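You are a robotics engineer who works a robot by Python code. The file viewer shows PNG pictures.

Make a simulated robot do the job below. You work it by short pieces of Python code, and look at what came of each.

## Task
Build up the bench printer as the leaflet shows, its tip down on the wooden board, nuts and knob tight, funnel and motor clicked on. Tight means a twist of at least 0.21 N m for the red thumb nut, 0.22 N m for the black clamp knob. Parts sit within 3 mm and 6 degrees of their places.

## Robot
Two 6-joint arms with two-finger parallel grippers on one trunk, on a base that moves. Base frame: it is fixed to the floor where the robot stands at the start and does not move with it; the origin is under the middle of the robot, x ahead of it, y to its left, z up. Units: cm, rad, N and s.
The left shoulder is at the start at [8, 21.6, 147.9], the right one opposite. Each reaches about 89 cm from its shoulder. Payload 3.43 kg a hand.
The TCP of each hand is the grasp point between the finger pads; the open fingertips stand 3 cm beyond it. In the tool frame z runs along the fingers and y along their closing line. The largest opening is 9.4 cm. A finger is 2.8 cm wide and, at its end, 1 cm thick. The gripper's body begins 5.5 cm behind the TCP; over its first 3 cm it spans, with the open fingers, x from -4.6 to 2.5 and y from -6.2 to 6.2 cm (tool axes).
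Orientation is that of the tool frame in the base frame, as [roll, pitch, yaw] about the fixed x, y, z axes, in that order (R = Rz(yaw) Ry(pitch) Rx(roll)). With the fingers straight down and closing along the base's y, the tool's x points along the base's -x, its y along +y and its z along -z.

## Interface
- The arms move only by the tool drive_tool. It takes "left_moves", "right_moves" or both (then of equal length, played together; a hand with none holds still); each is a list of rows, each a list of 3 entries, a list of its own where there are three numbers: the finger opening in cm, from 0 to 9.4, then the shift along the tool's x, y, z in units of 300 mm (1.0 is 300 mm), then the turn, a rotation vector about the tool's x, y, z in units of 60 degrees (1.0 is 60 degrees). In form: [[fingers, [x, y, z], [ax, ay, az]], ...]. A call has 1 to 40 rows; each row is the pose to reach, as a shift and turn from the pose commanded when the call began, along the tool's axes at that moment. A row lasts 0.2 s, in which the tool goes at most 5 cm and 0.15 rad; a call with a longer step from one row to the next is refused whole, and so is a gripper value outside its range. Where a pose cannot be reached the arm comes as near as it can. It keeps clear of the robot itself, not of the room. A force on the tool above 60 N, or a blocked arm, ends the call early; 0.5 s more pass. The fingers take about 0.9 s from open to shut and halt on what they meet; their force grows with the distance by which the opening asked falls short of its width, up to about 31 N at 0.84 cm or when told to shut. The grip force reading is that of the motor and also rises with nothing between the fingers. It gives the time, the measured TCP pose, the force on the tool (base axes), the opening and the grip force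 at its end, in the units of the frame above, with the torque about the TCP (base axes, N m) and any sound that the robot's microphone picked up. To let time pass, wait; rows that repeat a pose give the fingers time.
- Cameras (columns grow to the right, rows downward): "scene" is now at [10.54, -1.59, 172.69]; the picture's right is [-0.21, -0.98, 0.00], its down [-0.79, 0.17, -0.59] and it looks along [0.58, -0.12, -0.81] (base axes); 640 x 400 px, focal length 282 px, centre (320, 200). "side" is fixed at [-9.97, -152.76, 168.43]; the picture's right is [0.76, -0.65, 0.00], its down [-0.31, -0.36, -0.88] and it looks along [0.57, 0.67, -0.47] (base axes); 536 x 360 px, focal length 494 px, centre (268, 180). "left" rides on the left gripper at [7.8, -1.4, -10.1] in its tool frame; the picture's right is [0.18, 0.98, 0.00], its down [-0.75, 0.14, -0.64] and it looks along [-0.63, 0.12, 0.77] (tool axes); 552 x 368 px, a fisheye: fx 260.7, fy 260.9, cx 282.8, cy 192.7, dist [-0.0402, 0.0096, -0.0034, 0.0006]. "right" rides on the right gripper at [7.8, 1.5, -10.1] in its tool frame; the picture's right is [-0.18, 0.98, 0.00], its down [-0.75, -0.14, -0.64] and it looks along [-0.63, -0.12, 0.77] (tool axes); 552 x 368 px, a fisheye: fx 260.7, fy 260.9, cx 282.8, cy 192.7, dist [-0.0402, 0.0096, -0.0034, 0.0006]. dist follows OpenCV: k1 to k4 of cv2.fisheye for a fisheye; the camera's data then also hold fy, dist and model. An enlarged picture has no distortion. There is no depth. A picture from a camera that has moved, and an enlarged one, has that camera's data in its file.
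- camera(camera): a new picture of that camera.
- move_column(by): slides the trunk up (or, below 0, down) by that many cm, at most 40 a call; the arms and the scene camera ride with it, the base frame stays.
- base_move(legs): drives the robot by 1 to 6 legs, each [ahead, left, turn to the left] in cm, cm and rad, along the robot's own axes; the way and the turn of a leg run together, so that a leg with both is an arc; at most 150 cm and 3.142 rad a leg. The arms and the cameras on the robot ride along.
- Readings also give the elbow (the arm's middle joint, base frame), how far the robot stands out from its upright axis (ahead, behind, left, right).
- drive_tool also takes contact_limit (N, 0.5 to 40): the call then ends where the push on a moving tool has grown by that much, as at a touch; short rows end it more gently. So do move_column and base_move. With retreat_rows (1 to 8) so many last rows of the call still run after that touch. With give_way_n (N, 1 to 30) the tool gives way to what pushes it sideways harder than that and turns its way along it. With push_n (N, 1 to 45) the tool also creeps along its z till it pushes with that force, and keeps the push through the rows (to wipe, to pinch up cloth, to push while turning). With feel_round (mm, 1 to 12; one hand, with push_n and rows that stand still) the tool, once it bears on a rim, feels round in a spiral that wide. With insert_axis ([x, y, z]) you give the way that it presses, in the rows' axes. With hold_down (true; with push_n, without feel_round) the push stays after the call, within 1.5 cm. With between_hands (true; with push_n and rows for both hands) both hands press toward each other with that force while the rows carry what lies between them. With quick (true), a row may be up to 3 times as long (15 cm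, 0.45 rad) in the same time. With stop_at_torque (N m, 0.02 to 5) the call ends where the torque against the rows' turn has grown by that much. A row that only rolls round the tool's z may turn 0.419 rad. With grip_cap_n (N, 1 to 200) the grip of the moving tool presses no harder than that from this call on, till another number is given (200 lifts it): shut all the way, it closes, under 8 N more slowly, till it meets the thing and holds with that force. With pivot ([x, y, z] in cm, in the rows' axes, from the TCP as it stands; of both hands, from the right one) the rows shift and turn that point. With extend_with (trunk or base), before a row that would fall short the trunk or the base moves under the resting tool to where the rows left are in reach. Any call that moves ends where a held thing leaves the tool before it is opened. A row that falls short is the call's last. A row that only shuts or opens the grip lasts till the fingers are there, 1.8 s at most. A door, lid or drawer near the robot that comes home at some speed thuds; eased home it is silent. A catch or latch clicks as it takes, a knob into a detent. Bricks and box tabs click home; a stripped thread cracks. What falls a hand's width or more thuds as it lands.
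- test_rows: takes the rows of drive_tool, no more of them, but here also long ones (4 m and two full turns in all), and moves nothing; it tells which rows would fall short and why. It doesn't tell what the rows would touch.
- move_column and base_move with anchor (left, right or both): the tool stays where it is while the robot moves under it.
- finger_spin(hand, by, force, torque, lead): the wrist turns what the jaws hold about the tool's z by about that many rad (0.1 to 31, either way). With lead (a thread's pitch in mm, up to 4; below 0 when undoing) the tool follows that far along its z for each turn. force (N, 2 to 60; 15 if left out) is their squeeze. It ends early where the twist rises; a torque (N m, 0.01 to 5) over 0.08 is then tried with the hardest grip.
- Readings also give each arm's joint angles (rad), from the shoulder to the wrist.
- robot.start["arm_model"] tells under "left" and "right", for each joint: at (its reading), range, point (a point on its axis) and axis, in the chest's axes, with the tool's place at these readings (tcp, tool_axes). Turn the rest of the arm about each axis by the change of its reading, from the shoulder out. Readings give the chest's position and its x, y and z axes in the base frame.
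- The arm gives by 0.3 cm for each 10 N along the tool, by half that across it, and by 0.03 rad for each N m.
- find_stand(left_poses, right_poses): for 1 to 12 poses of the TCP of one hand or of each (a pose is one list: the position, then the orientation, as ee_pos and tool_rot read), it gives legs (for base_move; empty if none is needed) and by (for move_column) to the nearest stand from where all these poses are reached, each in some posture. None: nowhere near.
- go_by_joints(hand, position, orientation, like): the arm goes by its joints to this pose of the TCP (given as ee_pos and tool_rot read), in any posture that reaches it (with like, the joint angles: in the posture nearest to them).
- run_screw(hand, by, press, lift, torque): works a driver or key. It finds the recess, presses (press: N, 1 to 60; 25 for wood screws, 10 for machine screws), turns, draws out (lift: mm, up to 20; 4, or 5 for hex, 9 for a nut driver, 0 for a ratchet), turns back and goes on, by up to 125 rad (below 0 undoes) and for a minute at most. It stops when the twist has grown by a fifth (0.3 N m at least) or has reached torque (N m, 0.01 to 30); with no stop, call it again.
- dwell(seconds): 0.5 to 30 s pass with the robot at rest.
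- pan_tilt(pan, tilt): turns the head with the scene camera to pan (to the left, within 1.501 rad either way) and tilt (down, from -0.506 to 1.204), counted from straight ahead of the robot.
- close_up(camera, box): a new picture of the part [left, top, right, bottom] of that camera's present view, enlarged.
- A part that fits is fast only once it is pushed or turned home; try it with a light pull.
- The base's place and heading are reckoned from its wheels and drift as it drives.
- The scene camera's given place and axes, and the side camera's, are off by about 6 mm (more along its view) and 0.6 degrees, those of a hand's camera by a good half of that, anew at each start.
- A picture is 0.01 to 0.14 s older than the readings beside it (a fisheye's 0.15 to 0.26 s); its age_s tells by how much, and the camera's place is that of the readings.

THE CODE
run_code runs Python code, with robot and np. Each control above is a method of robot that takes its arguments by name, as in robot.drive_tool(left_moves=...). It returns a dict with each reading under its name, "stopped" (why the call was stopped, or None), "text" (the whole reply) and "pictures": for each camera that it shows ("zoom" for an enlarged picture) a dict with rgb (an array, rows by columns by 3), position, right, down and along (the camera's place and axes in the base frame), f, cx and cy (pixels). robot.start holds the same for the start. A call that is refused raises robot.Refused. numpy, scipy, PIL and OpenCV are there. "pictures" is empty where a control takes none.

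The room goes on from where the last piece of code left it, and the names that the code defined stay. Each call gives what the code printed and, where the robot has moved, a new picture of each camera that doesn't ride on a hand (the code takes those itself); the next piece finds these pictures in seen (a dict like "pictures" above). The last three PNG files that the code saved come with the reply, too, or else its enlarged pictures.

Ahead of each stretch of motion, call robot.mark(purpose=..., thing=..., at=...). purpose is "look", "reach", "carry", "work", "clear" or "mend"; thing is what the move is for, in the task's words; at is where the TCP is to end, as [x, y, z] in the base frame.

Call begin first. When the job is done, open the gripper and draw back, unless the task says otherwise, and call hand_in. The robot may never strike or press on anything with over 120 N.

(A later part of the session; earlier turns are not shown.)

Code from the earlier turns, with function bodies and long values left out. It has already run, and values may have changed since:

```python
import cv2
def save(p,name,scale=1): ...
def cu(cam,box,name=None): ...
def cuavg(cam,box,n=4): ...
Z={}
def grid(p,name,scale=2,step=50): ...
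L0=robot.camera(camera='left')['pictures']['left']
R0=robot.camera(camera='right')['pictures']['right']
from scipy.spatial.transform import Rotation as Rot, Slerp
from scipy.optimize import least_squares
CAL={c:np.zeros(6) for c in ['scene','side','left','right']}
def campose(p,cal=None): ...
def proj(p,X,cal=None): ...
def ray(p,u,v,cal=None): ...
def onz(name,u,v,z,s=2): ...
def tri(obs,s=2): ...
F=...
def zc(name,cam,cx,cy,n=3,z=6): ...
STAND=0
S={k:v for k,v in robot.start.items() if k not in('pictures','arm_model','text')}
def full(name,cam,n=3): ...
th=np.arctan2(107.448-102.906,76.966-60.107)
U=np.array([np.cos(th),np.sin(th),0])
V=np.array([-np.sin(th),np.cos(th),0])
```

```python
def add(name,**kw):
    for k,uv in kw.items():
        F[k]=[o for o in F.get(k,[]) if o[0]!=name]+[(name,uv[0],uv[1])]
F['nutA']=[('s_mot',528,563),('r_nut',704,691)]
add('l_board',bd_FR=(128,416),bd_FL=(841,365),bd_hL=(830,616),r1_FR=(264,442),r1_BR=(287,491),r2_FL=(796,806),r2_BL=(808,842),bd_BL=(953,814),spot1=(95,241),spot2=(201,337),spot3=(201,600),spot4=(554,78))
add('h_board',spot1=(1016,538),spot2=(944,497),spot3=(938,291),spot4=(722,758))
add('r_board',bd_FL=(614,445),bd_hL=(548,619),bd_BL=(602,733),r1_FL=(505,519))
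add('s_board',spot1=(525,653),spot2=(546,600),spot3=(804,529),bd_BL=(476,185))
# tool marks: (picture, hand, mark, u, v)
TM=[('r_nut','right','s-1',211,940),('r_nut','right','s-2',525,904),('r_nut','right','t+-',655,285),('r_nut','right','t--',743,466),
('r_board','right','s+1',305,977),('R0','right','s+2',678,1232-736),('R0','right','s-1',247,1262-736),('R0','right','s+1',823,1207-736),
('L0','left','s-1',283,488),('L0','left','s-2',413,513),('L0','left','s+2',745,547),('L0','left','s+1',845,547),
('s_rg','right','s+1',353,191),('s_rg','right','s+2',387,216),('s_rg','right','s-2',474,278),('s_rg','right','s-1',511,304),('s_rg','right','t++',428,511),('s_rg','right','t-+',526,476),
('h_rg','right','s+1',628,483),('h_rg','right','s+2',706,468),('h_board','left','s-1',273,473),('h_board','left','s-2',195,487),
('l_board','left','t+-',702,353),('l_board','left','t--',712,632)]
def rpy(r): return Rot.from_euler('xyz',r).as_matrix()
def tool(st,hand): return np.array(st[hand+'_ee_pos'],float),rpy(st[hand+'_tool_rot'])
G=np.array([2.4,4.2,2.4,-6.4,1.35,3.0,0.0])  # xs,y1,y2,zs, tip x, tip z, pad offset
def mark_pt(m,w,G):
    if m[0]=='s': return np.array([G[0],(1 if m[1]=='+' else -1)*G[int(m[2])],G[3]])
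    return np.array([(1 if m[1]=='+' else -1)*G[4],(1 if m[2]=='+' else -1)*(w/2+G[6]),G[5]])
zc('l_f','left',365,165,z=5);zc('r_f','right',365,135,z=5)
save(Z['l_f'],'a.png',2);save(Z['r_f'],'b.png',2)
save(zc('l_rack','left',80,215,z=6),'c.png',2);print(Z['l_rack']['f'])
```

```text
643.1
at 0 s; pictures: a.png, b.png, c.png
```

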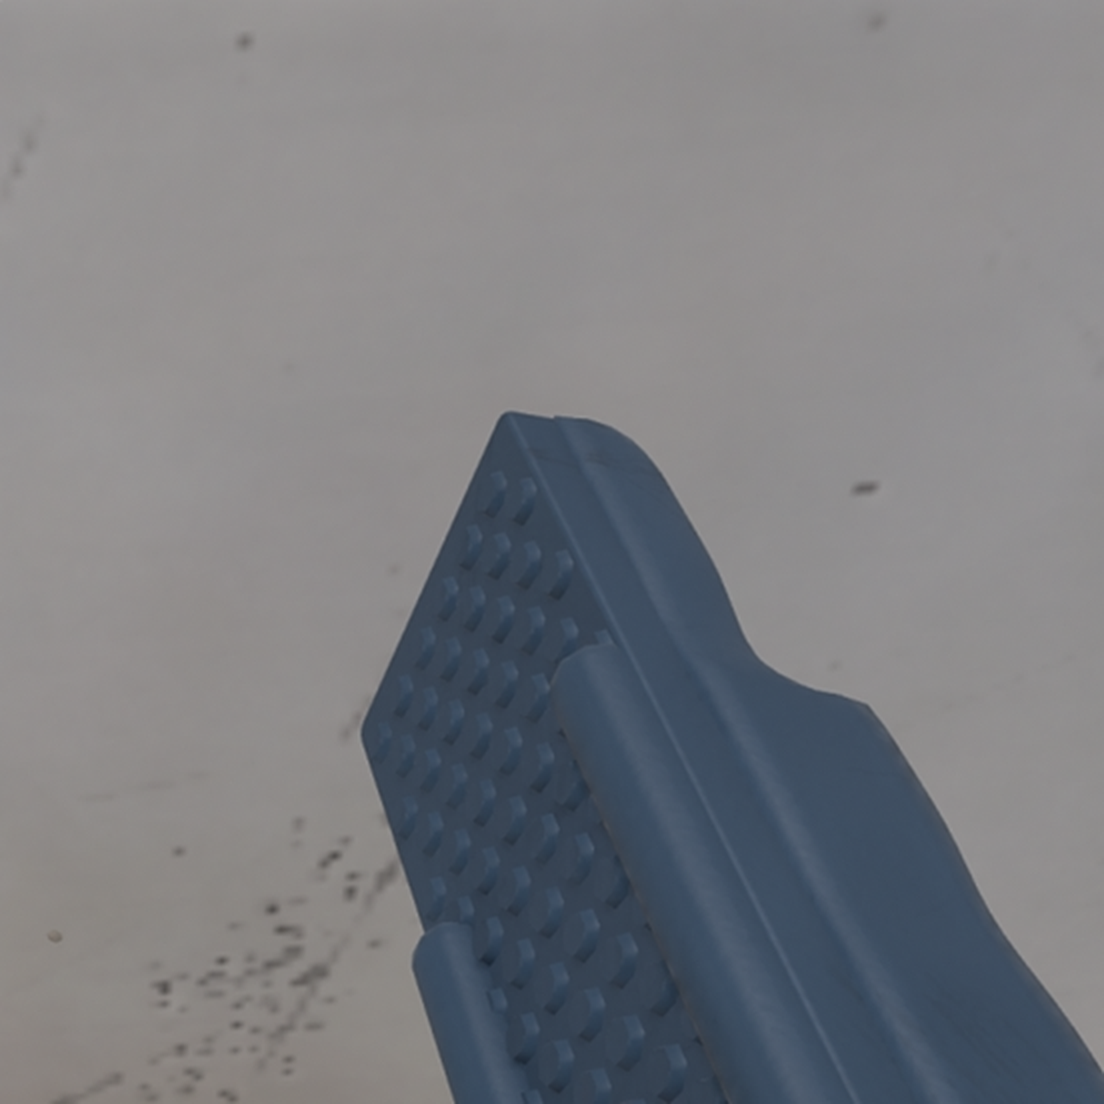

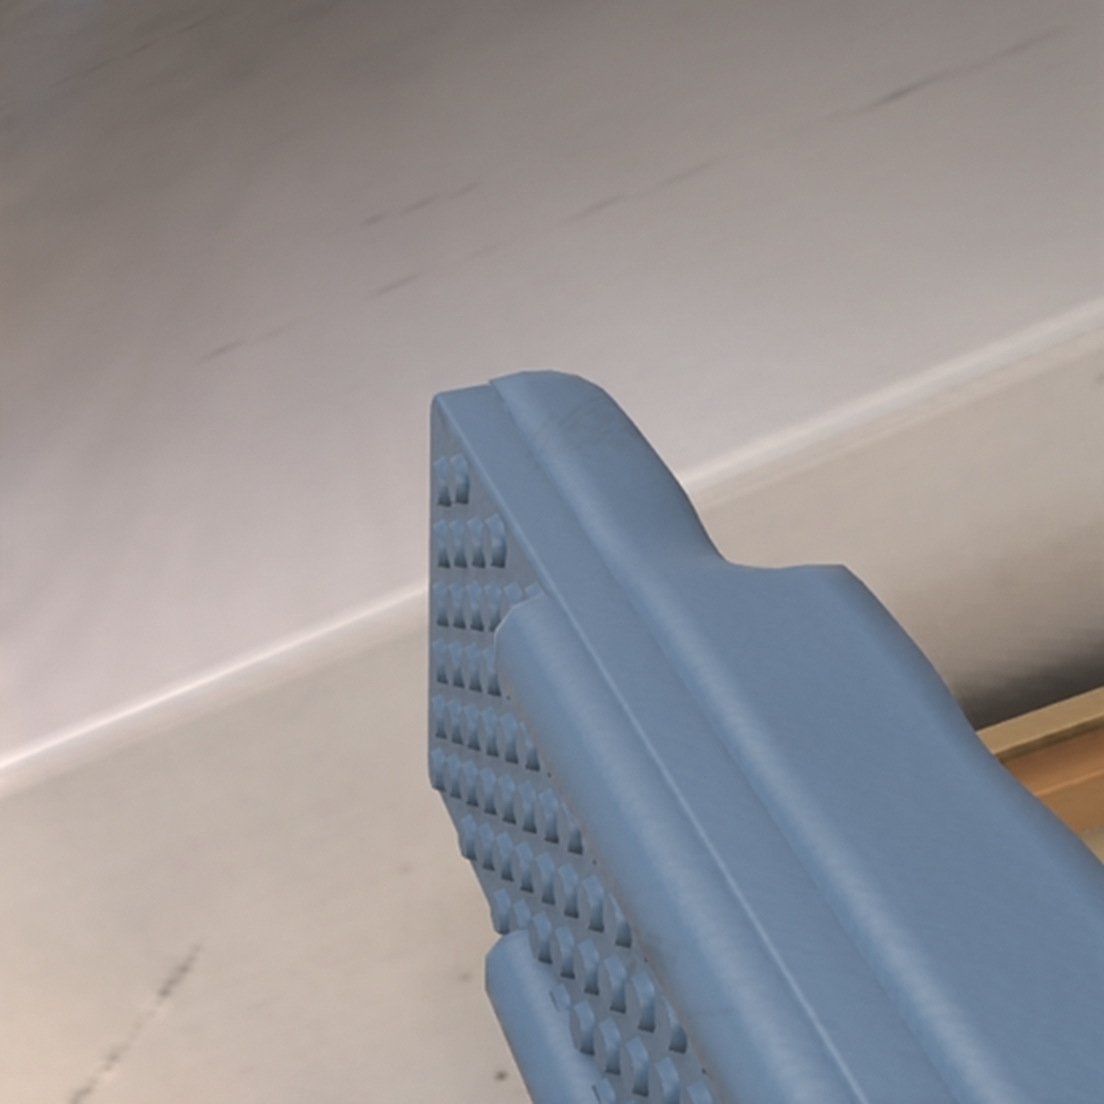

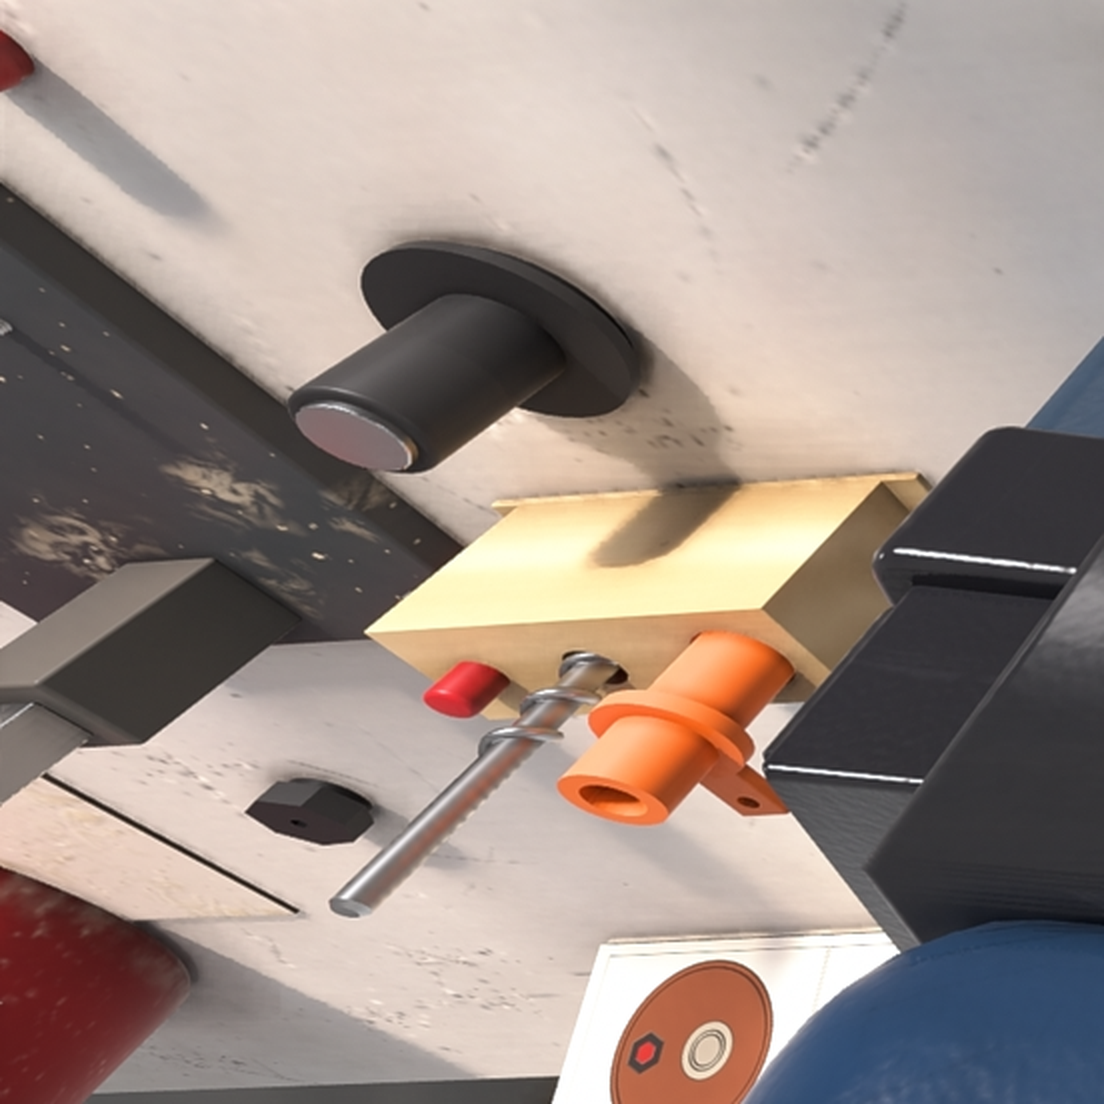

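```python
TM+=[('l_f','left','t++',506,412),('l_f','left','t-+',361,735),('r_f','right','t++',434,395),('r_f','right','t-+',429,780)]
add('l_rack',motor=(355,437),rack_FR=(365,633),rack_FL=(760,609),barrel=(612,800),tabhole=(747,803),auger=(350,908),knob=(297,823),pb_FL=(215,559),sh_FL=(38,686),rackfoot_FL=(917,476))
from scipy.sparse import lil_matrix
MNOM={}
for h,p in (('left',L0),('right',R0)):
    t,R=tool(p['state'],h);ct,cR=campose(p,{h:np.zeros(6)});MNOM[h]=(R.T@(ct-t),R.T@cR)
print(MNOM)
ODO={0:np.zeros(3)}   # reading frame of a stand -> world
DEL={}
PIV=np.array([80.,-60,0])
def rv(v): return cv2.Rodrigues(np.asarray(v,float))[0]
def Rz(a): c,s=np.cos(a),np.sin(a); return np.array([[c,-s,0],[s,c,0],[0,0,1]])
def toW(t,R,stand,odo=None):
    o=(odo or ODO).get(stand,np.zeros(3));Q=Rz(o[2]); return Q@(t-PIV)+PIV+[o[0],o[1],0],Q@R
def fromW(t,R,stand):
    o=ODO.get(stand,np.zeros(3));Q=Rz(o[2]); return Q.T@(np.asarray(t,float)-PIV-[o[0],o[1],0])+PIV,Q.T@R
def skey(st): return round(st['clock'],1) if 'key' not in st else st['key']
def toolW(st,hand,stand,odo=None,dl=None):
    t,R=tool(st,hand);d=(DEL if dl is None else dl).get((skey(st),hand))
    if d is not None: t=t+d[:3];R=rv(d[3:])@R
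    return toW(t,R,stand,odo)
def campose(p,cal=None,odo=None,dl=None):
    cal=CAL if cal is None else cal; cam=p['cam'];c=cal[cam]
    if cam in('left','right'):
        t,R=toolW(p['state'],cam,p['stand'],odo,dl);mt,mR=MNOM[cam]
        t=t+R@mt;R=R@mR
    else:
        if '_R' not in p:
            M=np.array([p['right'],p['down'],p['along']]).T
            U_,_,Vt=np.linalg.svd(M); p['_R']=U_@Vt
        t,R=np.array(p['position']),p['_R']
        if cam=='scene':
            d=(DEL if dl is None else dl).get((skey(p['state']),cam))
            if d is not None: t=t+d[:3];R=rv(d[3:])@R
            t,R=toW(t,R,p['stand'],odo)
        else: t,R=SIDE
    return t+R@c[:3],R@rv(c[3:])
SIDE=(np.array(Z['s_base']['position']),Z['s_base']['_R'])
def camdir(p,u,v):
    x=(u-p['cx'])/p['f'];y=(v-p['cy'])/p.get('fy',p['f'])
    if p.get('model')=='fisheye' and 'dist' in p:
        td=np.hypot(x,y);k=p['dist'];th=td
        for i in range(20): th=td/(1+k[0]*th**2+k[1]*th**4+k[2]*th**6+k[3]*th**8)
        return np.array([np.sin(th)*x/td,np.sin(th)*y/td,np.cos(th)])
    d=np.array([x,y,1.]);return d/np.linalg.norm(d)
PT={}
LEVEL=[['base_FR','base_BL','base_BR','studL_bot','studR_bot','pb_FL'],['spot1','spot2','spot3','spot4'],['bd_FL','bd_FR','bd_BL','bd_BR','bd_hL','bd_hR'],['nutA','nutB'],['studL_top','studR_top'],['boltL','boltR'],['rack_FL','rack_FR','rack_BR']]
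def BA(verbose=True):
    global G
    names=[k for k in F if len(F[k])>=2]
    for k in names:
        if k not in PT: PT[k]=tri(F[k])[0]
    obs=[]
    for k in names:
        for n,u,v in F[k]: obs.append((n,'w',k,camdir(Z[n],u/2,v/2)))
    for n,h,m,u,v in TM: obs.append((n,h,m,camdir(Z[n],u/2,v/2)))
    dk=set()
    for n,h,m,d in obs:
        p=Z[n]
        if p['cam']!='side': dk.add((skey(p['state']),p['cam']))
        if h!='w': dk.add((skey(p['state']),h))
    dk=sorted(dk);stands=sorted({Z[o[0]]['stand'] for o in obs}-{0})
    blocks=[(('c',c),CAL[c]) for c in CAL]+[(('g',),G)]+[(('o',s),ODO.get(s,np.zeros(3))) for s in stands]+[(('d',k),DEL.get(k,np.zeros(6))) for k in dk]+[(('p',k),PT[k]) for k in names]
    ix={};i=0
    for k,v in blocks: ix[k]=slice(i,i+len(v));i+=len(v)
    x0=np.concatenate([v for k,v in blocks])
    bas=[]
    for n,h,m,d in obs:
        a=np.cross(d,[0,1,0]);a/=np.linalg.norm(a);bas.append(np.array([a,np.cross(d,a)]))
    lev=[[k for k in L if k in names] for L in LEVEL]
    def res(x,dep=None):
        cal={c:x[ix[('c',c)]] for c in CAL};g=x[ix[('g',)]];odo={s:x[ix[('o',s)]] for s in stands};odo[0]=np.zeros(3);dl={k:x[ix[('d',k)]] for k in dk}
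        cp={};tp={};r=[]
        for (n,h,m,d),B in zip(obs,bas):
            p=Z[n];sk=skey(p['state']);ck=(sk,p['cam'])
            if ck not in cp: cp[ck]=campose(p,cal,odo,dl)
            t,R=cp[ck]
            if h=='w': X=x[ix[('p',m)]]
            else:
                if (sk,h) not in tp: tp[(sk,h)]=toolW(p['state'],h,p['stand'],odo,dl)
                tt,tR=tp[(sk,h)];X=tt+tR@mark_pt(m,p['state'][h+'_gripper_width'],g)
            Y=(X-t)@R;D=np.linalg.norm(Y)
            r.append(B@Y/np.hypot(D*0.6/p['f'],0.015))
            if dep is not None: dep.append([('c',p['cam']),('o',p['stand']),('d',ck)]+([('p',m)] if h=='w' else [('g',),('d',(sk,h))]))
        def pri(v,keys):
            r.append(np.atleast_1d(v))
            if dep is not None: dep.append(keys)
        for c in CAL: s=1 if c in('scene','side') else .6; pri(cal[c]/(s*np.array([.6,.6,1,.01,.01,.01])),[('c',c)])
        pri((g-[2.4,4.2,2.4,-6.4,1.35,3.0,0.0])/[.3,1,1,1,.1,.05,.1],[('g',)])
        for s in stands: pri(odo[s]/[3,3,.05],[('o',s)])
        for k in dk: pri(dl[k]/[.04,.04,.04,.0008,.0008,.0008],[('d',k)])
        for L in lev:
            if len(L)>1: z=np.array([x[ix[('p',k)]][2] for k in L]);pri((z-z.mean())/.03,[('p',k) for k in L])
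        return r
    dep=[];r0=res(x0,dep);J=lil_matrix((sum(map(len,r0)),len(x0)));i=0
    for rr,dd in zip(r0,dep):
        for k in dd:
            if k in ix: J[i:i+len(rr),ix[k]]=1
        i+=len(rr)
    from scipy.optimize._numdiff import approx_derivative,group_columns
    J=J.tocsr();grp=group_columns(J);f=lambda x:np.concatenate(res(x));x=x0.copy();no=2*len(obs)
    for it in range(6):
        r=f(x);Jn=approx_derivative(f,x,method='2-point',abs_step=1e-6,sparsity=(J,grp),f0=r).toarray()
        w=np.ones(len(r))
        if it>1: w[:no]=1/np.sqrt(np.maximum(1,np.abs(r[:no])/2))
        Jw=Jn*w[:,None];x-=np.linalg.solve(Jw.T@Jw+1e-6*np.eye(len(x)),Jw.T@(r*w))
    sd=np.sqrt(np.diag(np.linalg.inv(Jw.T@Jw+1e-6*np.eye(len(x)))))
    for c in CAL: CAL[c]=x[ix[('c',c)]]
    G=x[ix[('g',)]]
    for s in stands: ODO[s]=x[ix[('o',s)]]
    for k in dk: DEL[k]=x[ix[('d',k)]]
    for k in names: PT[k]=x[ix[('p',k)]]
    rr=res(x)
    print('rms',np.sqrt(np.mean(np.concatenate(rr[:len(obs)])**2)),'bad',[(o[0],o[2],round(np.linalg.norm(q),1)) for o,q in zip(obs,rr) if np.linalg.norm(q)>3])
    if verbose:
        for c in CAL: print(c,CAL[c][:3],np.degrees(CAL[c][3:]),'sd',sd[ix[('c',c)]][:3],np.degrees(sd[ix[('c',c)]][3:]))
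        print('G',G)
    for s in stands: print('odo',s,ODO[s][:2],round(ODO[s][2],4),sd[ix[('o',s)]])
BA()
for k in PT: print(k,PT[k],np.array([PT[k]@U,PT[k]@V]))
```

```text
{'left': (array([ 7.739, -1.339, -9.999]), array([[ 0.183, -0.754, -0.631],
       [ 0.983,  0.141,  0.117],
       [ 0.001, -0.642,  0.767]])), 'right': (array([  7.631,   1.371, -10.009]), array([[-0.183, -0.754, -0.63 ],
       [ 0.983, -0.14 , -0.118],
       [ 0.   , -0.641,  0.767]]))}
rms 0.46782179534932544 bad [('r_f', 't-+', np.float64(3.5))]
scene [ 0.059 -0.165  1.202] [ 0.644 -0.214  0.148] sd [0.12  0.154 0.15 ] [0.108 0.089 0.074]
side [-0.053 -0.339  0.183] [-0.001 -0.085  0.152] sd [0.232 0.173 0.338] [0.068 0.086 0.077]
left [0.098 0.028 0.114] [ 0.028 -0.378  0.07 ] sd [0.018 0.043 0.067] [0.113 0.07  0.065]
right [0.489 0.218 0.296] [-0.065 -0.262 -0.014] sd [0.015 0.042 0.066] [0.107 0.066 0.064]
G [ 2.419  3.942  2.16  -6.37   1.376  3.001  0.088]
studL_top [ 88.221 -65.618  73.895] [ 68.114 -86.308]
studL_bot [ 88.194 -65.68   71.626] [ 68.072 -86.361]
studR_top [ 91.979 -79.075  73.893] [  68.242 -100.279]
studR_bot [ 91.975 -79.129  71.618] [  68.225 -100.331]
base_FR [ 84.896 -85.122  71.6  ] [  59.83  -104.276]
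base_BL [105.277 -56.869  71.606] [ 86.858 -82.297]
base_BR [111.154 -77.836  71.584] [  87.079 -104.071]
boltL [103.612 -59.522  72.08 ] [ 84.561 -84.426]
boltR [108.278 -76.335  72.082] [  84.693 -101.874]
sh_FL [101.954 -66.922  78.392] [ 81.035 -91.14 ]
sh_FR [103.035 -70.966  78.45 ] [ 81.027 -95.326]
pb_FL [101.917 -66.888  71.656] [ 81.009 -91.097]
sp_FL [103.08  -67.574  82.34 ] [ 81.953 -92.062]
sp_FR [103.655 -69.724  82.34 ] [ 81.948 -94.288]
knob [126.092 -77.642  71.785] [ 101.554 -107.77 ]
nutB [111.583 -90.842  71.763] [  84.11  -116.741]
nutA [ 76.306 -59.51   71.758] [ 58.199 -77.311]
mat [117.113 -94.083  70.239] [  88.607 -121.309]
barrel [ 96.313 -39.044  83.945] [ 82.841 -62.754]
tabhole [100.453 -37.879  81.366] [ 87.141 -62.707]
auger [ 98.078 -45.259  87.798] [ 82.928 -69.215]
pin [ 99.416 -50.084  79.007] [ 82.964 -74.222]
rack_FL [ 92.706 -37.003  77.518] [ 79.888 -59.845]
rack_FR [ 97.226 -53.253  77.528] [ 80.026 -76.712]
rack_BR [102.902 -51.678  77.523] [ 85.916 -76.667]
rackfoot_FL [ 92.35  -35.576  70.3  ] [ 79.916 -58.375]
motor [ 86.123 -47.939  76.887] [ 70.687 -68.692]
armring [ 99.205 -22.158  74.027] [ 90.025 -47.202]
armpin [103.249 -20.77   73.915] [ 94.291 -46.913]
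armsq_BL [114.908 -14.251  73.897] [107.244 -43.652]
armsq_BR [116.491 -18.835  73.959] [107.581 -48.49 ]
armsq_FR [111.85  -20.432  74.   ] [102.685 -48.825]
armsq_FL [110.244 -15.776  73.985] [102.345 -43.912]
funnel [97.905  1.406 78.515] [ 94.901 -24.111]
tile_FL [113.507   4.598  72.914] [110.795 -25.087]
bd_hL [70.432 -3.192 72.299] [ 67.177 -21.404]
bd_hR [ 73.99  -16.667  72.296] [ 67.107 -35.34 ]
bd_FL [63.22  -3.051 72.278] [ 60.249 -19.392]
bd_FR [ 67.756 -20.38   72.263] [ 60.121 -37.304]
bd_BR [ 81.222 -16.874  72.285] [ 74.036 -37.422]
r1_FR [ 67.039 -16.413  73.636] [ 60.461 -33.287]
r1_FL [64.548 -6.813 73.628] [ 60.553 -23.37 ]
r1_BR [ 68.309 -16.088  73.659] [ 61.773 -33.304]
r1_BL [65.825 -6.474 73.637] [ 61.875 -23.375]
r2_FR [ 78.638 -13.423  73.663] [ 72.439 -33.418]
r2_FL [76.129 -3.805 73.627] [ 72.518 -23.478]
r2_BR [ 79.877 -13.091  73.681] [ 73.722 -33.42 ]
r2_BL [77.363 -3.459 73.673] [ 73.8   -23.464]
bd_BL [76.668  0.485 72.3  ] [ 74.154 -19.476]
spot1 [ 64.406 -21.412  70.044] [ 56.619 -37.43 ]
spot2 [ 66.462 -19.395  70.053] [ 59.129 -36.016]
spot3 [ 74.661 -21.186  70.046] [ 66.58  -39.879]
spot4 [ 58.543 -10.03   70.052] [ 53.918 -24.914]
at 0 s; pictures: none, as the robot has not moved
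```

```python
Z['tmp']=dict(Z['l_rack'],f=128.7,cx=275.8,cy=275.8)
for uv in [(637,230),(697,195),(464,180),(405,110),(555,196)]: print(uv,onz('tmp',*uv,9),onz('tmp',*uv,20))
d=PT['boltL']-PT['boltR'];th=np.arctan2(-d[0],d[1]);d=PT['studL_top']-PT['studR_top'];print(np.degrees(th),np.degrees(np.arctan2(-d[0],d[1])))
th=np.radians(15.57);U=np.array([np.cos(th),np.sin(th),0]);V=np.array([-np.sin(th),np.cos(th),0]);EZ=np.array([0,0,1.])
def uv(X): X=np.asarray(X);return np.array([X@U,X@V,X[2]])
def xy(u,v,z): return u*U+v*V+z*EZ
for n,a,b,z,s in [('h_board',720,790,70,2),('h_board',1275,535,70,2),('s_mot',200,622,70,2),('s_base2',200,640,70,2),('h_rb',105,388,0,1.5),('h_rb',815,2,0,1.5),('r_nut',692,163,0,2),('r_nut',35,517,0,2)]: print('edge',uv(onz(n,a,b,z,s)))
q=[onz('h_arm',*c,74.02) for c in [(732,200),(786,177),(817,215),(762,238)]];print([np.linalg.norm(q[i]-q[i-1]) for i in range(4)],uv(np.mean(q,0)))
L1=np.linalg.norm(np.array([23.22,16.04,-32.6])-[7.97,21.57,0.02]);L2=np.linalg.norm(np.array([52.87,5.28,-27.36])-[23.22,16.04,-32.6]);print(L1,L2)
AM=robot.start['arm_model']
def fk(hand,q,pts=False):
    m=AM[hand];R=np.eye(3);t=np.zeros(3);P=[]
    for i in range(7):
        p=np.array(m['point'][i]);a=np.array(m['axis'][i]);P.append(R@p+t)
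        if np.linalg.norm(a)<.5: continue
        Q=rv(a/np.linalg.norm(a)*(q[i]-m['at'][i]));t=t+R@(p-Q@p);R=R@Q
    out=(R@np.array(m['tcp'])+t,R@np.array(m['tool_axes']).T)
    return out+(np.array(P),) if pts else out
JI=[0,1,3,4,5,6]
def ik(hand,t,R,ct,cR,q0=None):
    tl=cR.T@(t-ct);Rl=cR.T@R;q=np.array(AM[hand]['at'] if q0 is None else q0,float)
    def f(x):
        q[JI]=x;a,B=fk(hand,q);return np.r_[a-tl,30*Rot.from_matrix(B@Rl.T).as_rotvec()]
    s=least_squares(f,q[JI].copy());q[JI]=s.x
    rg=np.array(AM[hand]['range'])[JI];mg=np.minimum(s.x-rg[:,0],rg[:,1]-s.x)
    P=fk(hand,q,True)[2]@cR.T+ct
    return q,np.linalg.norm(s.fun),mg.min(),P
R0m=np.diag([-1.,1,-1])
def ori(yaw,tilt=0):  # degrees, yaw from the bench's depth axis; tilt: fingers lean forward
    return Rz(th+np.radians(yaw))@rv([0,-np.radians(tilt),0])@R0m
def chk(name,hand,g,yaw,tilt,u0,v0,cz,off=2.0):
    R=ori(yaw,tilt);t=xy(*g)-R[:,2]*off
    q,e,mg,P=ik(hand,t,R,xy(u0,v0,cz),Rz(th))
    print(f'{name:12s}{hand:6s}cz{cz} err{e:.2f} marg{mg:.2f}',q[JI].round(2),'elbow',uv(P[3]).round(0),'wrist',uv(P[5]).round(0))
u0,v0=23.5,-70
for a in [('bd pick','left',(61.2,-28.3,73.5),-90,0,124),('bd place','left',(62.2,-93.9,73.5),-90,0,124),('bd place','left',(62.2,-93.9,80),-90,0,124),
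('nutA','left',(57.5,-77.8,71.3),-60,0,124),('studL','left',(67.4,-86.9,73.6),-50,0,124),('nutB','right',(83.1,-117.5,71.3),0,0,124),('studR','right',(67.4,-100.9,77),0,0,124),
('arm pick','left',(99.5,-47.4,72.3),4,28,124),('arm place','left',(77.3,-93.9,80.7),0,28,124),('arm place','left',(77.3,-93.9,88),0,28,124),
('knob pick','right',(100.6,-108.6,71.8),-14,30,116),('knob spin','right',(82.3,-93.9,84),0,0,135),
('barrel','left',(82.3,-63.5,82.7),0,0,135),('barrel','left',(67.4,-93.9,84.3),0,0,135),('barrel','left',(67.4,-93.9,96),0,0,135),
('pin','right',(82.3,-74.9,78.7),0,0,135),('pin','right',(71.7,-93.9,89),0,0,135),('funnel','left',(94.7,-24.9,77),22,35,130),('auger','left',(67.4,-93.9,107),-45,0,135)]:
    chk(*a[:5],u0,v0,a[5])
```

```text
(637, 230) [21.597 20.881  9.   ] [24.178 19.04  20.   ]
(697, 195) [14.105 32.779  9.   ] [17.503 29.641 20.   ]
(464, 180) [ 21.683 -21.381   9.   ] [ 24.255 -18.614  20.   ]
(405, 110) [ 14.99  -33.268   9.   ] [ 18.292 -29.205  20.   ]
(555, 196) [20.166 -0.216  9.   ] [22.903  0.243 20.   ]
15.510750014559475 15.601905967850204
edge [ 52.767 -24.802  70.   ]
edge [ 52.341 -45.792  70.   ]
edge [ 52.486 -70.698  70.   ]
edge [ 52.719 -93.73   70.   ]
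edge [52.658 22.066  0.   ]
edge [ 53.024 -83.888   0.   ]
edge [ 52.292 -98.158   0.   ]
edge [  52.62  -195.577    0.   ]
[np.float64(2.5963266317613702), np.float64(2.6006351011478865), np.float64(2.6328010456188093), np.float64(2.6103860230324942)] [104.544 -47.112  74.02 ]
36.430863289249686 31.97432876543306
bd pick     left  cz124 err0.00 marg0.07 [ 0.6   0.04  1.91 -0.   -1.94 -2.17] elbow [ 36. -46.  88.] wrist [ 61. -28.  96.]
bd place    left  cz124 err0.00 marg0.31 [-0.98  0.58  1.12  0.   -1.7  -0.59] elbow [ 44. -67.  96.] wrist [ 62. -94.  96.]
bd place    left  cz124 err0.00 marg0.12 [-0.98  0.6   1.28  0.   -1.88 -0.59] elbow [ 45. -68.  96.] wrist [ 62. -94. 102.]
nutA        left  cz124 err0.00 marg0.15 [-0.85  0.11  1.74  0.   -1.86 -0.2 ] elbow [ 37. -54.  88.] wrist [ 58. -78.  94.]
studL       left  cz124 err0.00 marg0.26 [-0.82  0.5   1.25  0.   -1.75 -0.05] elbow [ 46. -64.  94.] wrist [ 67. -87.  96.]
nutB        right cz124 err0.00 marg0.47 [ 0.47  0.7   0.83 -0.   -1.53 -0.47] elbow [  55. -103.   99.] wrist [  83. -118.   94.]
studR       right cz124 err0.00 marg-0.04 [ 0.25  0.1   1.95  0.   -2.04 -0.25] elbow [ 38. -93.  88.] wrist [  67. -101.   99.]
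arm pick    left  cz124 err0.00 marg0.74 [ 0.01  0.7   0.78 -0.04 -0.99  0.08] elbow [ 58. -48.  99.] wrist [ 89. -48.  92.]
arm place   left  cz124 err0.00 marg0.55 [-0.91  0.68  1.08 -0.38 -1.46  0.9 ] elbow [ 47. -69.  98.] wrist [ 67. -94. 101.]
arm place   left  cz124 err0.00 marg0.37 [-0.91  0.72  1.24 -0.38 -1.64  0.82] elbow [ 48. -70.  99.] wrist [ 67. -94. 108.]
knob pick   right cz116 err0.00 marg0.83 [ 0.24  0.78  0.87 -0.   -1.12  0.  ] elbow [ 59. -98.  93.] wrist [  90. -106.   91.]
knob spin   right cz135 err0.00 marg0.24 [ 0.05  0.45  1.32  0.   -1.77 -0.05] elbow [ 50. -92. 104.] wrist [ 82. -94. 106.]
barrel      left  cz135 err0.00 marg0.32 [-0.29  0.51  1.17  0.   -1.68  0.29] elbow [ 52. -54. 105.] wrist [ 82. -63. 105.]
barrel      left  cz135 err0.00 marg0.41 [-0.9  0.7  0.9  0.  -1.6  0.9] elbow [ 48. -69. 110.] wrist [ 67. -94. 107.]
barrel      left  cz135 err0.00 marg0.07 [-0.9   0.73  1.21  0.   -1.94  0.9 ] elbow [ 48. -70. 111.] wrist [ 67. -94. 118.]
pin         right cz135 err0.00 marg0.47 [-0.32  0.54  1.    0.   -1.54  0.32] elbow [ 52. -85. 106.] wrist [ 82. -75. 101.]
pin         right cz135 err0.00 marg-0.04 [ 0.06  0.19  1.86  0.   -2.05 -0.06] elbow [ 42. -92. 100.] wrist [ 72. -94. 111.]
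funnel      left  cz130 err0.00 marg0.85 [ 0.35  0.59  0.89 -0.03 -0.87  0.04] elbow [ 53. -40. 102.] wrist [ 83. -30.  95.]
auger       left  cz135 err0.00 marg-0.18 [-0.9   0.86  1.33  0.   -2.19  0.12] elbow [ 50. -72. 114.] wrist [ 67. -94. 129.]
at 0 s; pictures: none, as the robot has not moved
```

```python
NK=[0]
def upd(r,show=True,hand=None):
    NK[0]+=1
    S.update({k:v for k,v in r.items() if k not in('pictures','text')});S['key']=float(NK[0])
    if show:
        other={'left':'right_','right':'left_',None:'#'}[hand]
        print('\n'.join(l for l in r['text'].split('\n') if not l.startswith((other,'chest axes','stands out','head pan'))))
    return r
tgt=xy(24,-69,0);x0,y0,h0=S['robot x, y, heading'];phi=th-h0
d=Rz(-h0-phi/2)@(tgt-[x0,y0,0])/(np.sin(phi/2)/(phi/2));print(tgt,d,phi)
robot.mark(purpose='reach',thing='wooden board',at=[66.4,-11.4,75.5])
r=upd(robot.base_move(legs=[[float(d[0]),float(d[1]),float(phi)]]));STAND=1
```

```text
[ 41.64  -60.026   0.   ] [ 33.236 -65.499   0.   ] 0.27474776453551714
clock: 8.0
left_ee_pos: [88.2, -37.31, 99.91]
left_tool_rot: [3.14, 0.001, -2.887]
left_contact_force: [0.5, 0.2, 0.1]
left_ft_torque: [0.0, 0.03, 0.03]
left_gripper_width: 9.38
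left_finger_force: 0.1
left_joint angles: [-0.347, 0.36, 0.0, 1.491, 0.0, -1.852, 0.347]
left_elbow: [56.65, -34.2, 115.24]
right_ee_pos: [90.52, -77.63, 101.3]
right_tool_rot: [-3.141, 0.001, -2.888]
right_contact_force: [-0.3, 0.5, 0.2]
right_ft_torque: [0.02, 0.0, -0.05]
right_gripper_width: 9.41
right_finger_force: 0.1
right_joint angles: [0.333, 0.138, 0.0, 1.845, 0.0, -1.984, -0.333]
right_elbow: [60.39, -75.17, 112.67]
trunk travel left (down, up): [-81.0, 3.0]
robot x, y, heading: [38.28, -55.44, 0.25]
chest position: [38.28, -55.72, 147.86]
stops so far: 1
stopped in leg 1: the robot was blocked (the scanner: something stands in the base's way); the commanded pose is now the measured one
at 8 s; pictures: scene, side
```

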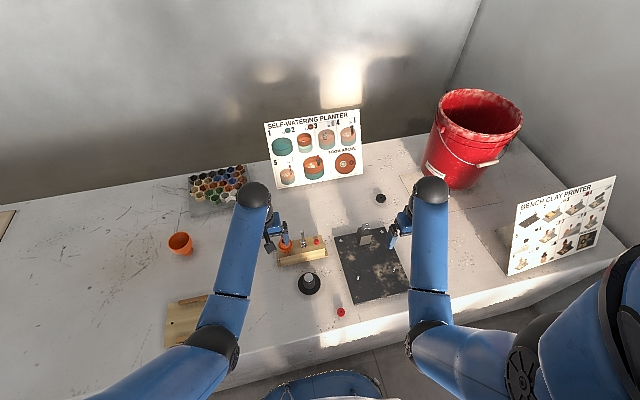

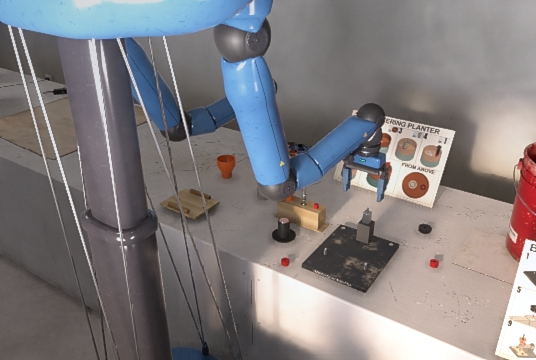

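```python
def at(name,cam,X,z=6,n=3):
    p=full('_t',cam,1);c=proj(p,X);return zc(name,cam,c[0],c[1],n,z)
def show(name,file,pts=None,s=2,gain=None):
    p=Z[name];im=cv2.resize(p['rgb'],None,fx=s,fy=s,interpolation=cv2.INTER_CUBIC)
    if gain: im=(255*(im/255.)**gain).astype(np.uint8)
    if pts is not None:
        for X in np.atleast_2d(pts):
            c=proj(p,X)*s-.5
            if np.all(np.abs(c)<5000): cv2.circle(im,(int(c[0]*16),int(c[1]*16)),20,(0,255,0),-1,cv2.LINE_AA,4)
    save(im,file)
at('h1_base','scene',xy(73,-91,73));show('h1_base','a.png')
at('h1_rack','scene',xy(72,-64,76));show('h1_rack','b.png')
at('s1_rg','side',S['right_ee_pos']+np.array([0,0,4]));show('s1_rg','c.png')
```

```text
at 8 s; pictures: a.png, b.png, c.png
```

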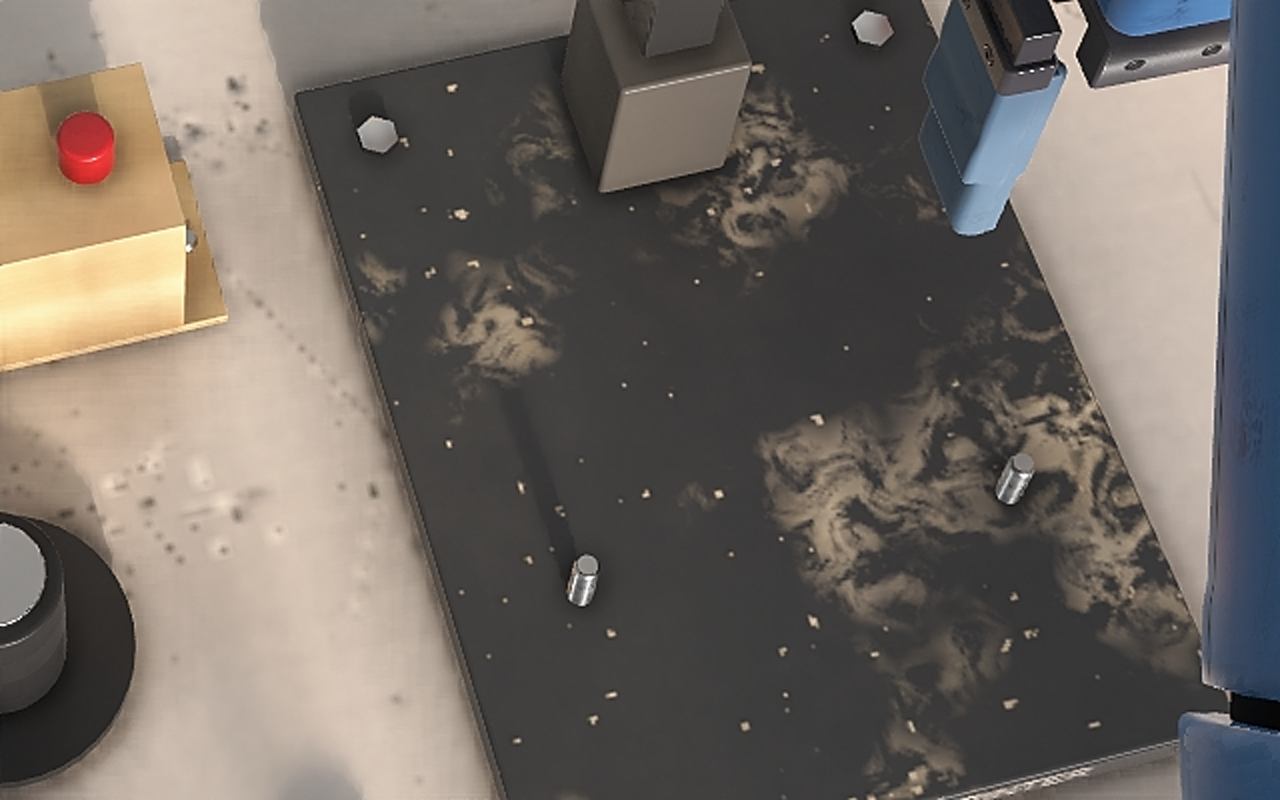

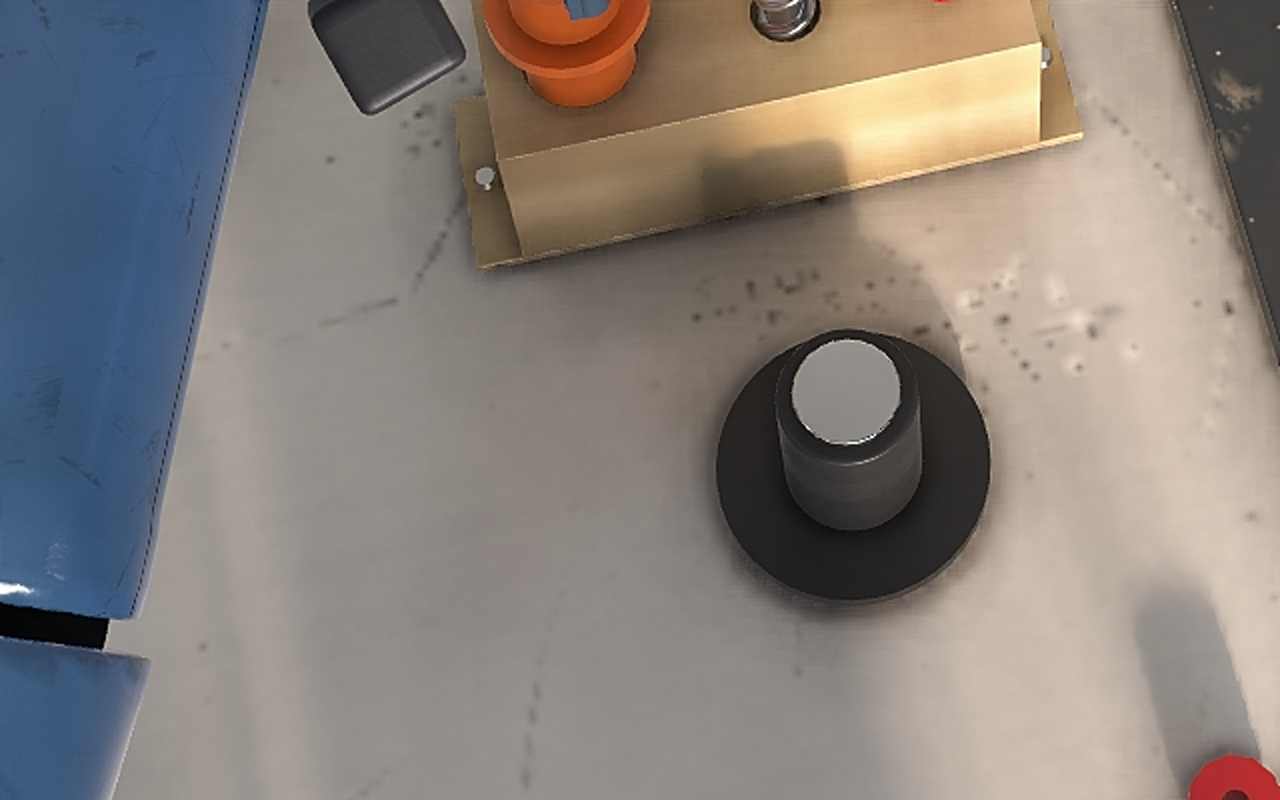

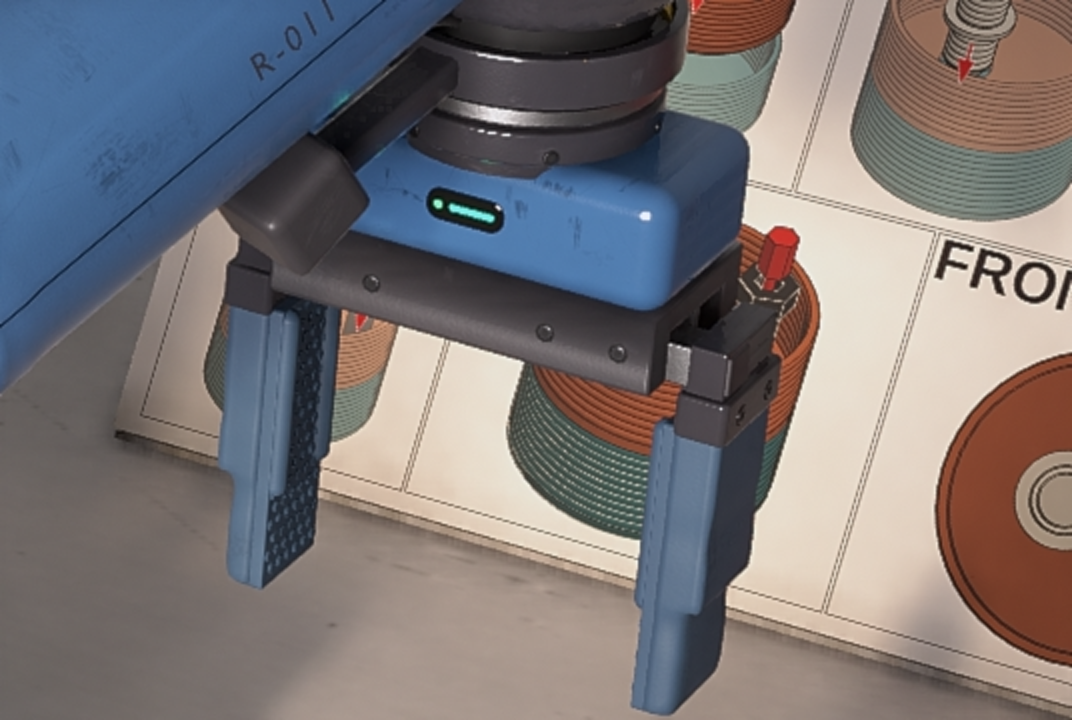

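```python
at('r1_base','right',xy(67,-97,72),z=3);show('r1_base','a.png')
at('l1_rack','left',xy(80,-63,80),z=3);show('l1_rack','b.png')
A=cuavg('scene',[506,172,612,238]);B=cuavg('scene',[506,212,612,278])
d=int(round(A['cy']-B['cy']))
M=np.zeros((400+d,640,3),np.uint8); M[d:]=B['rgb']; M[:330]=A['rgb'][:330]
k=A['f']/281.5
src=np.float32([[(x-320)*k+A['cx'],(y-200)*k+A['cy']] for x,y in [(517,205),(617,176),(596,246),(508,276)]])
W,H=1600,1200
save(cv2.warpPerspective(M,cv2.getPerspectiveTransform(src,np.float32([[0,0],[W,0],[W,H],[0,H]])),(W,H),flags=cv2.INTER_CUBIC),'c.png')
```

```text
at 8 s; pictures: a.png, b.png, c.png
```

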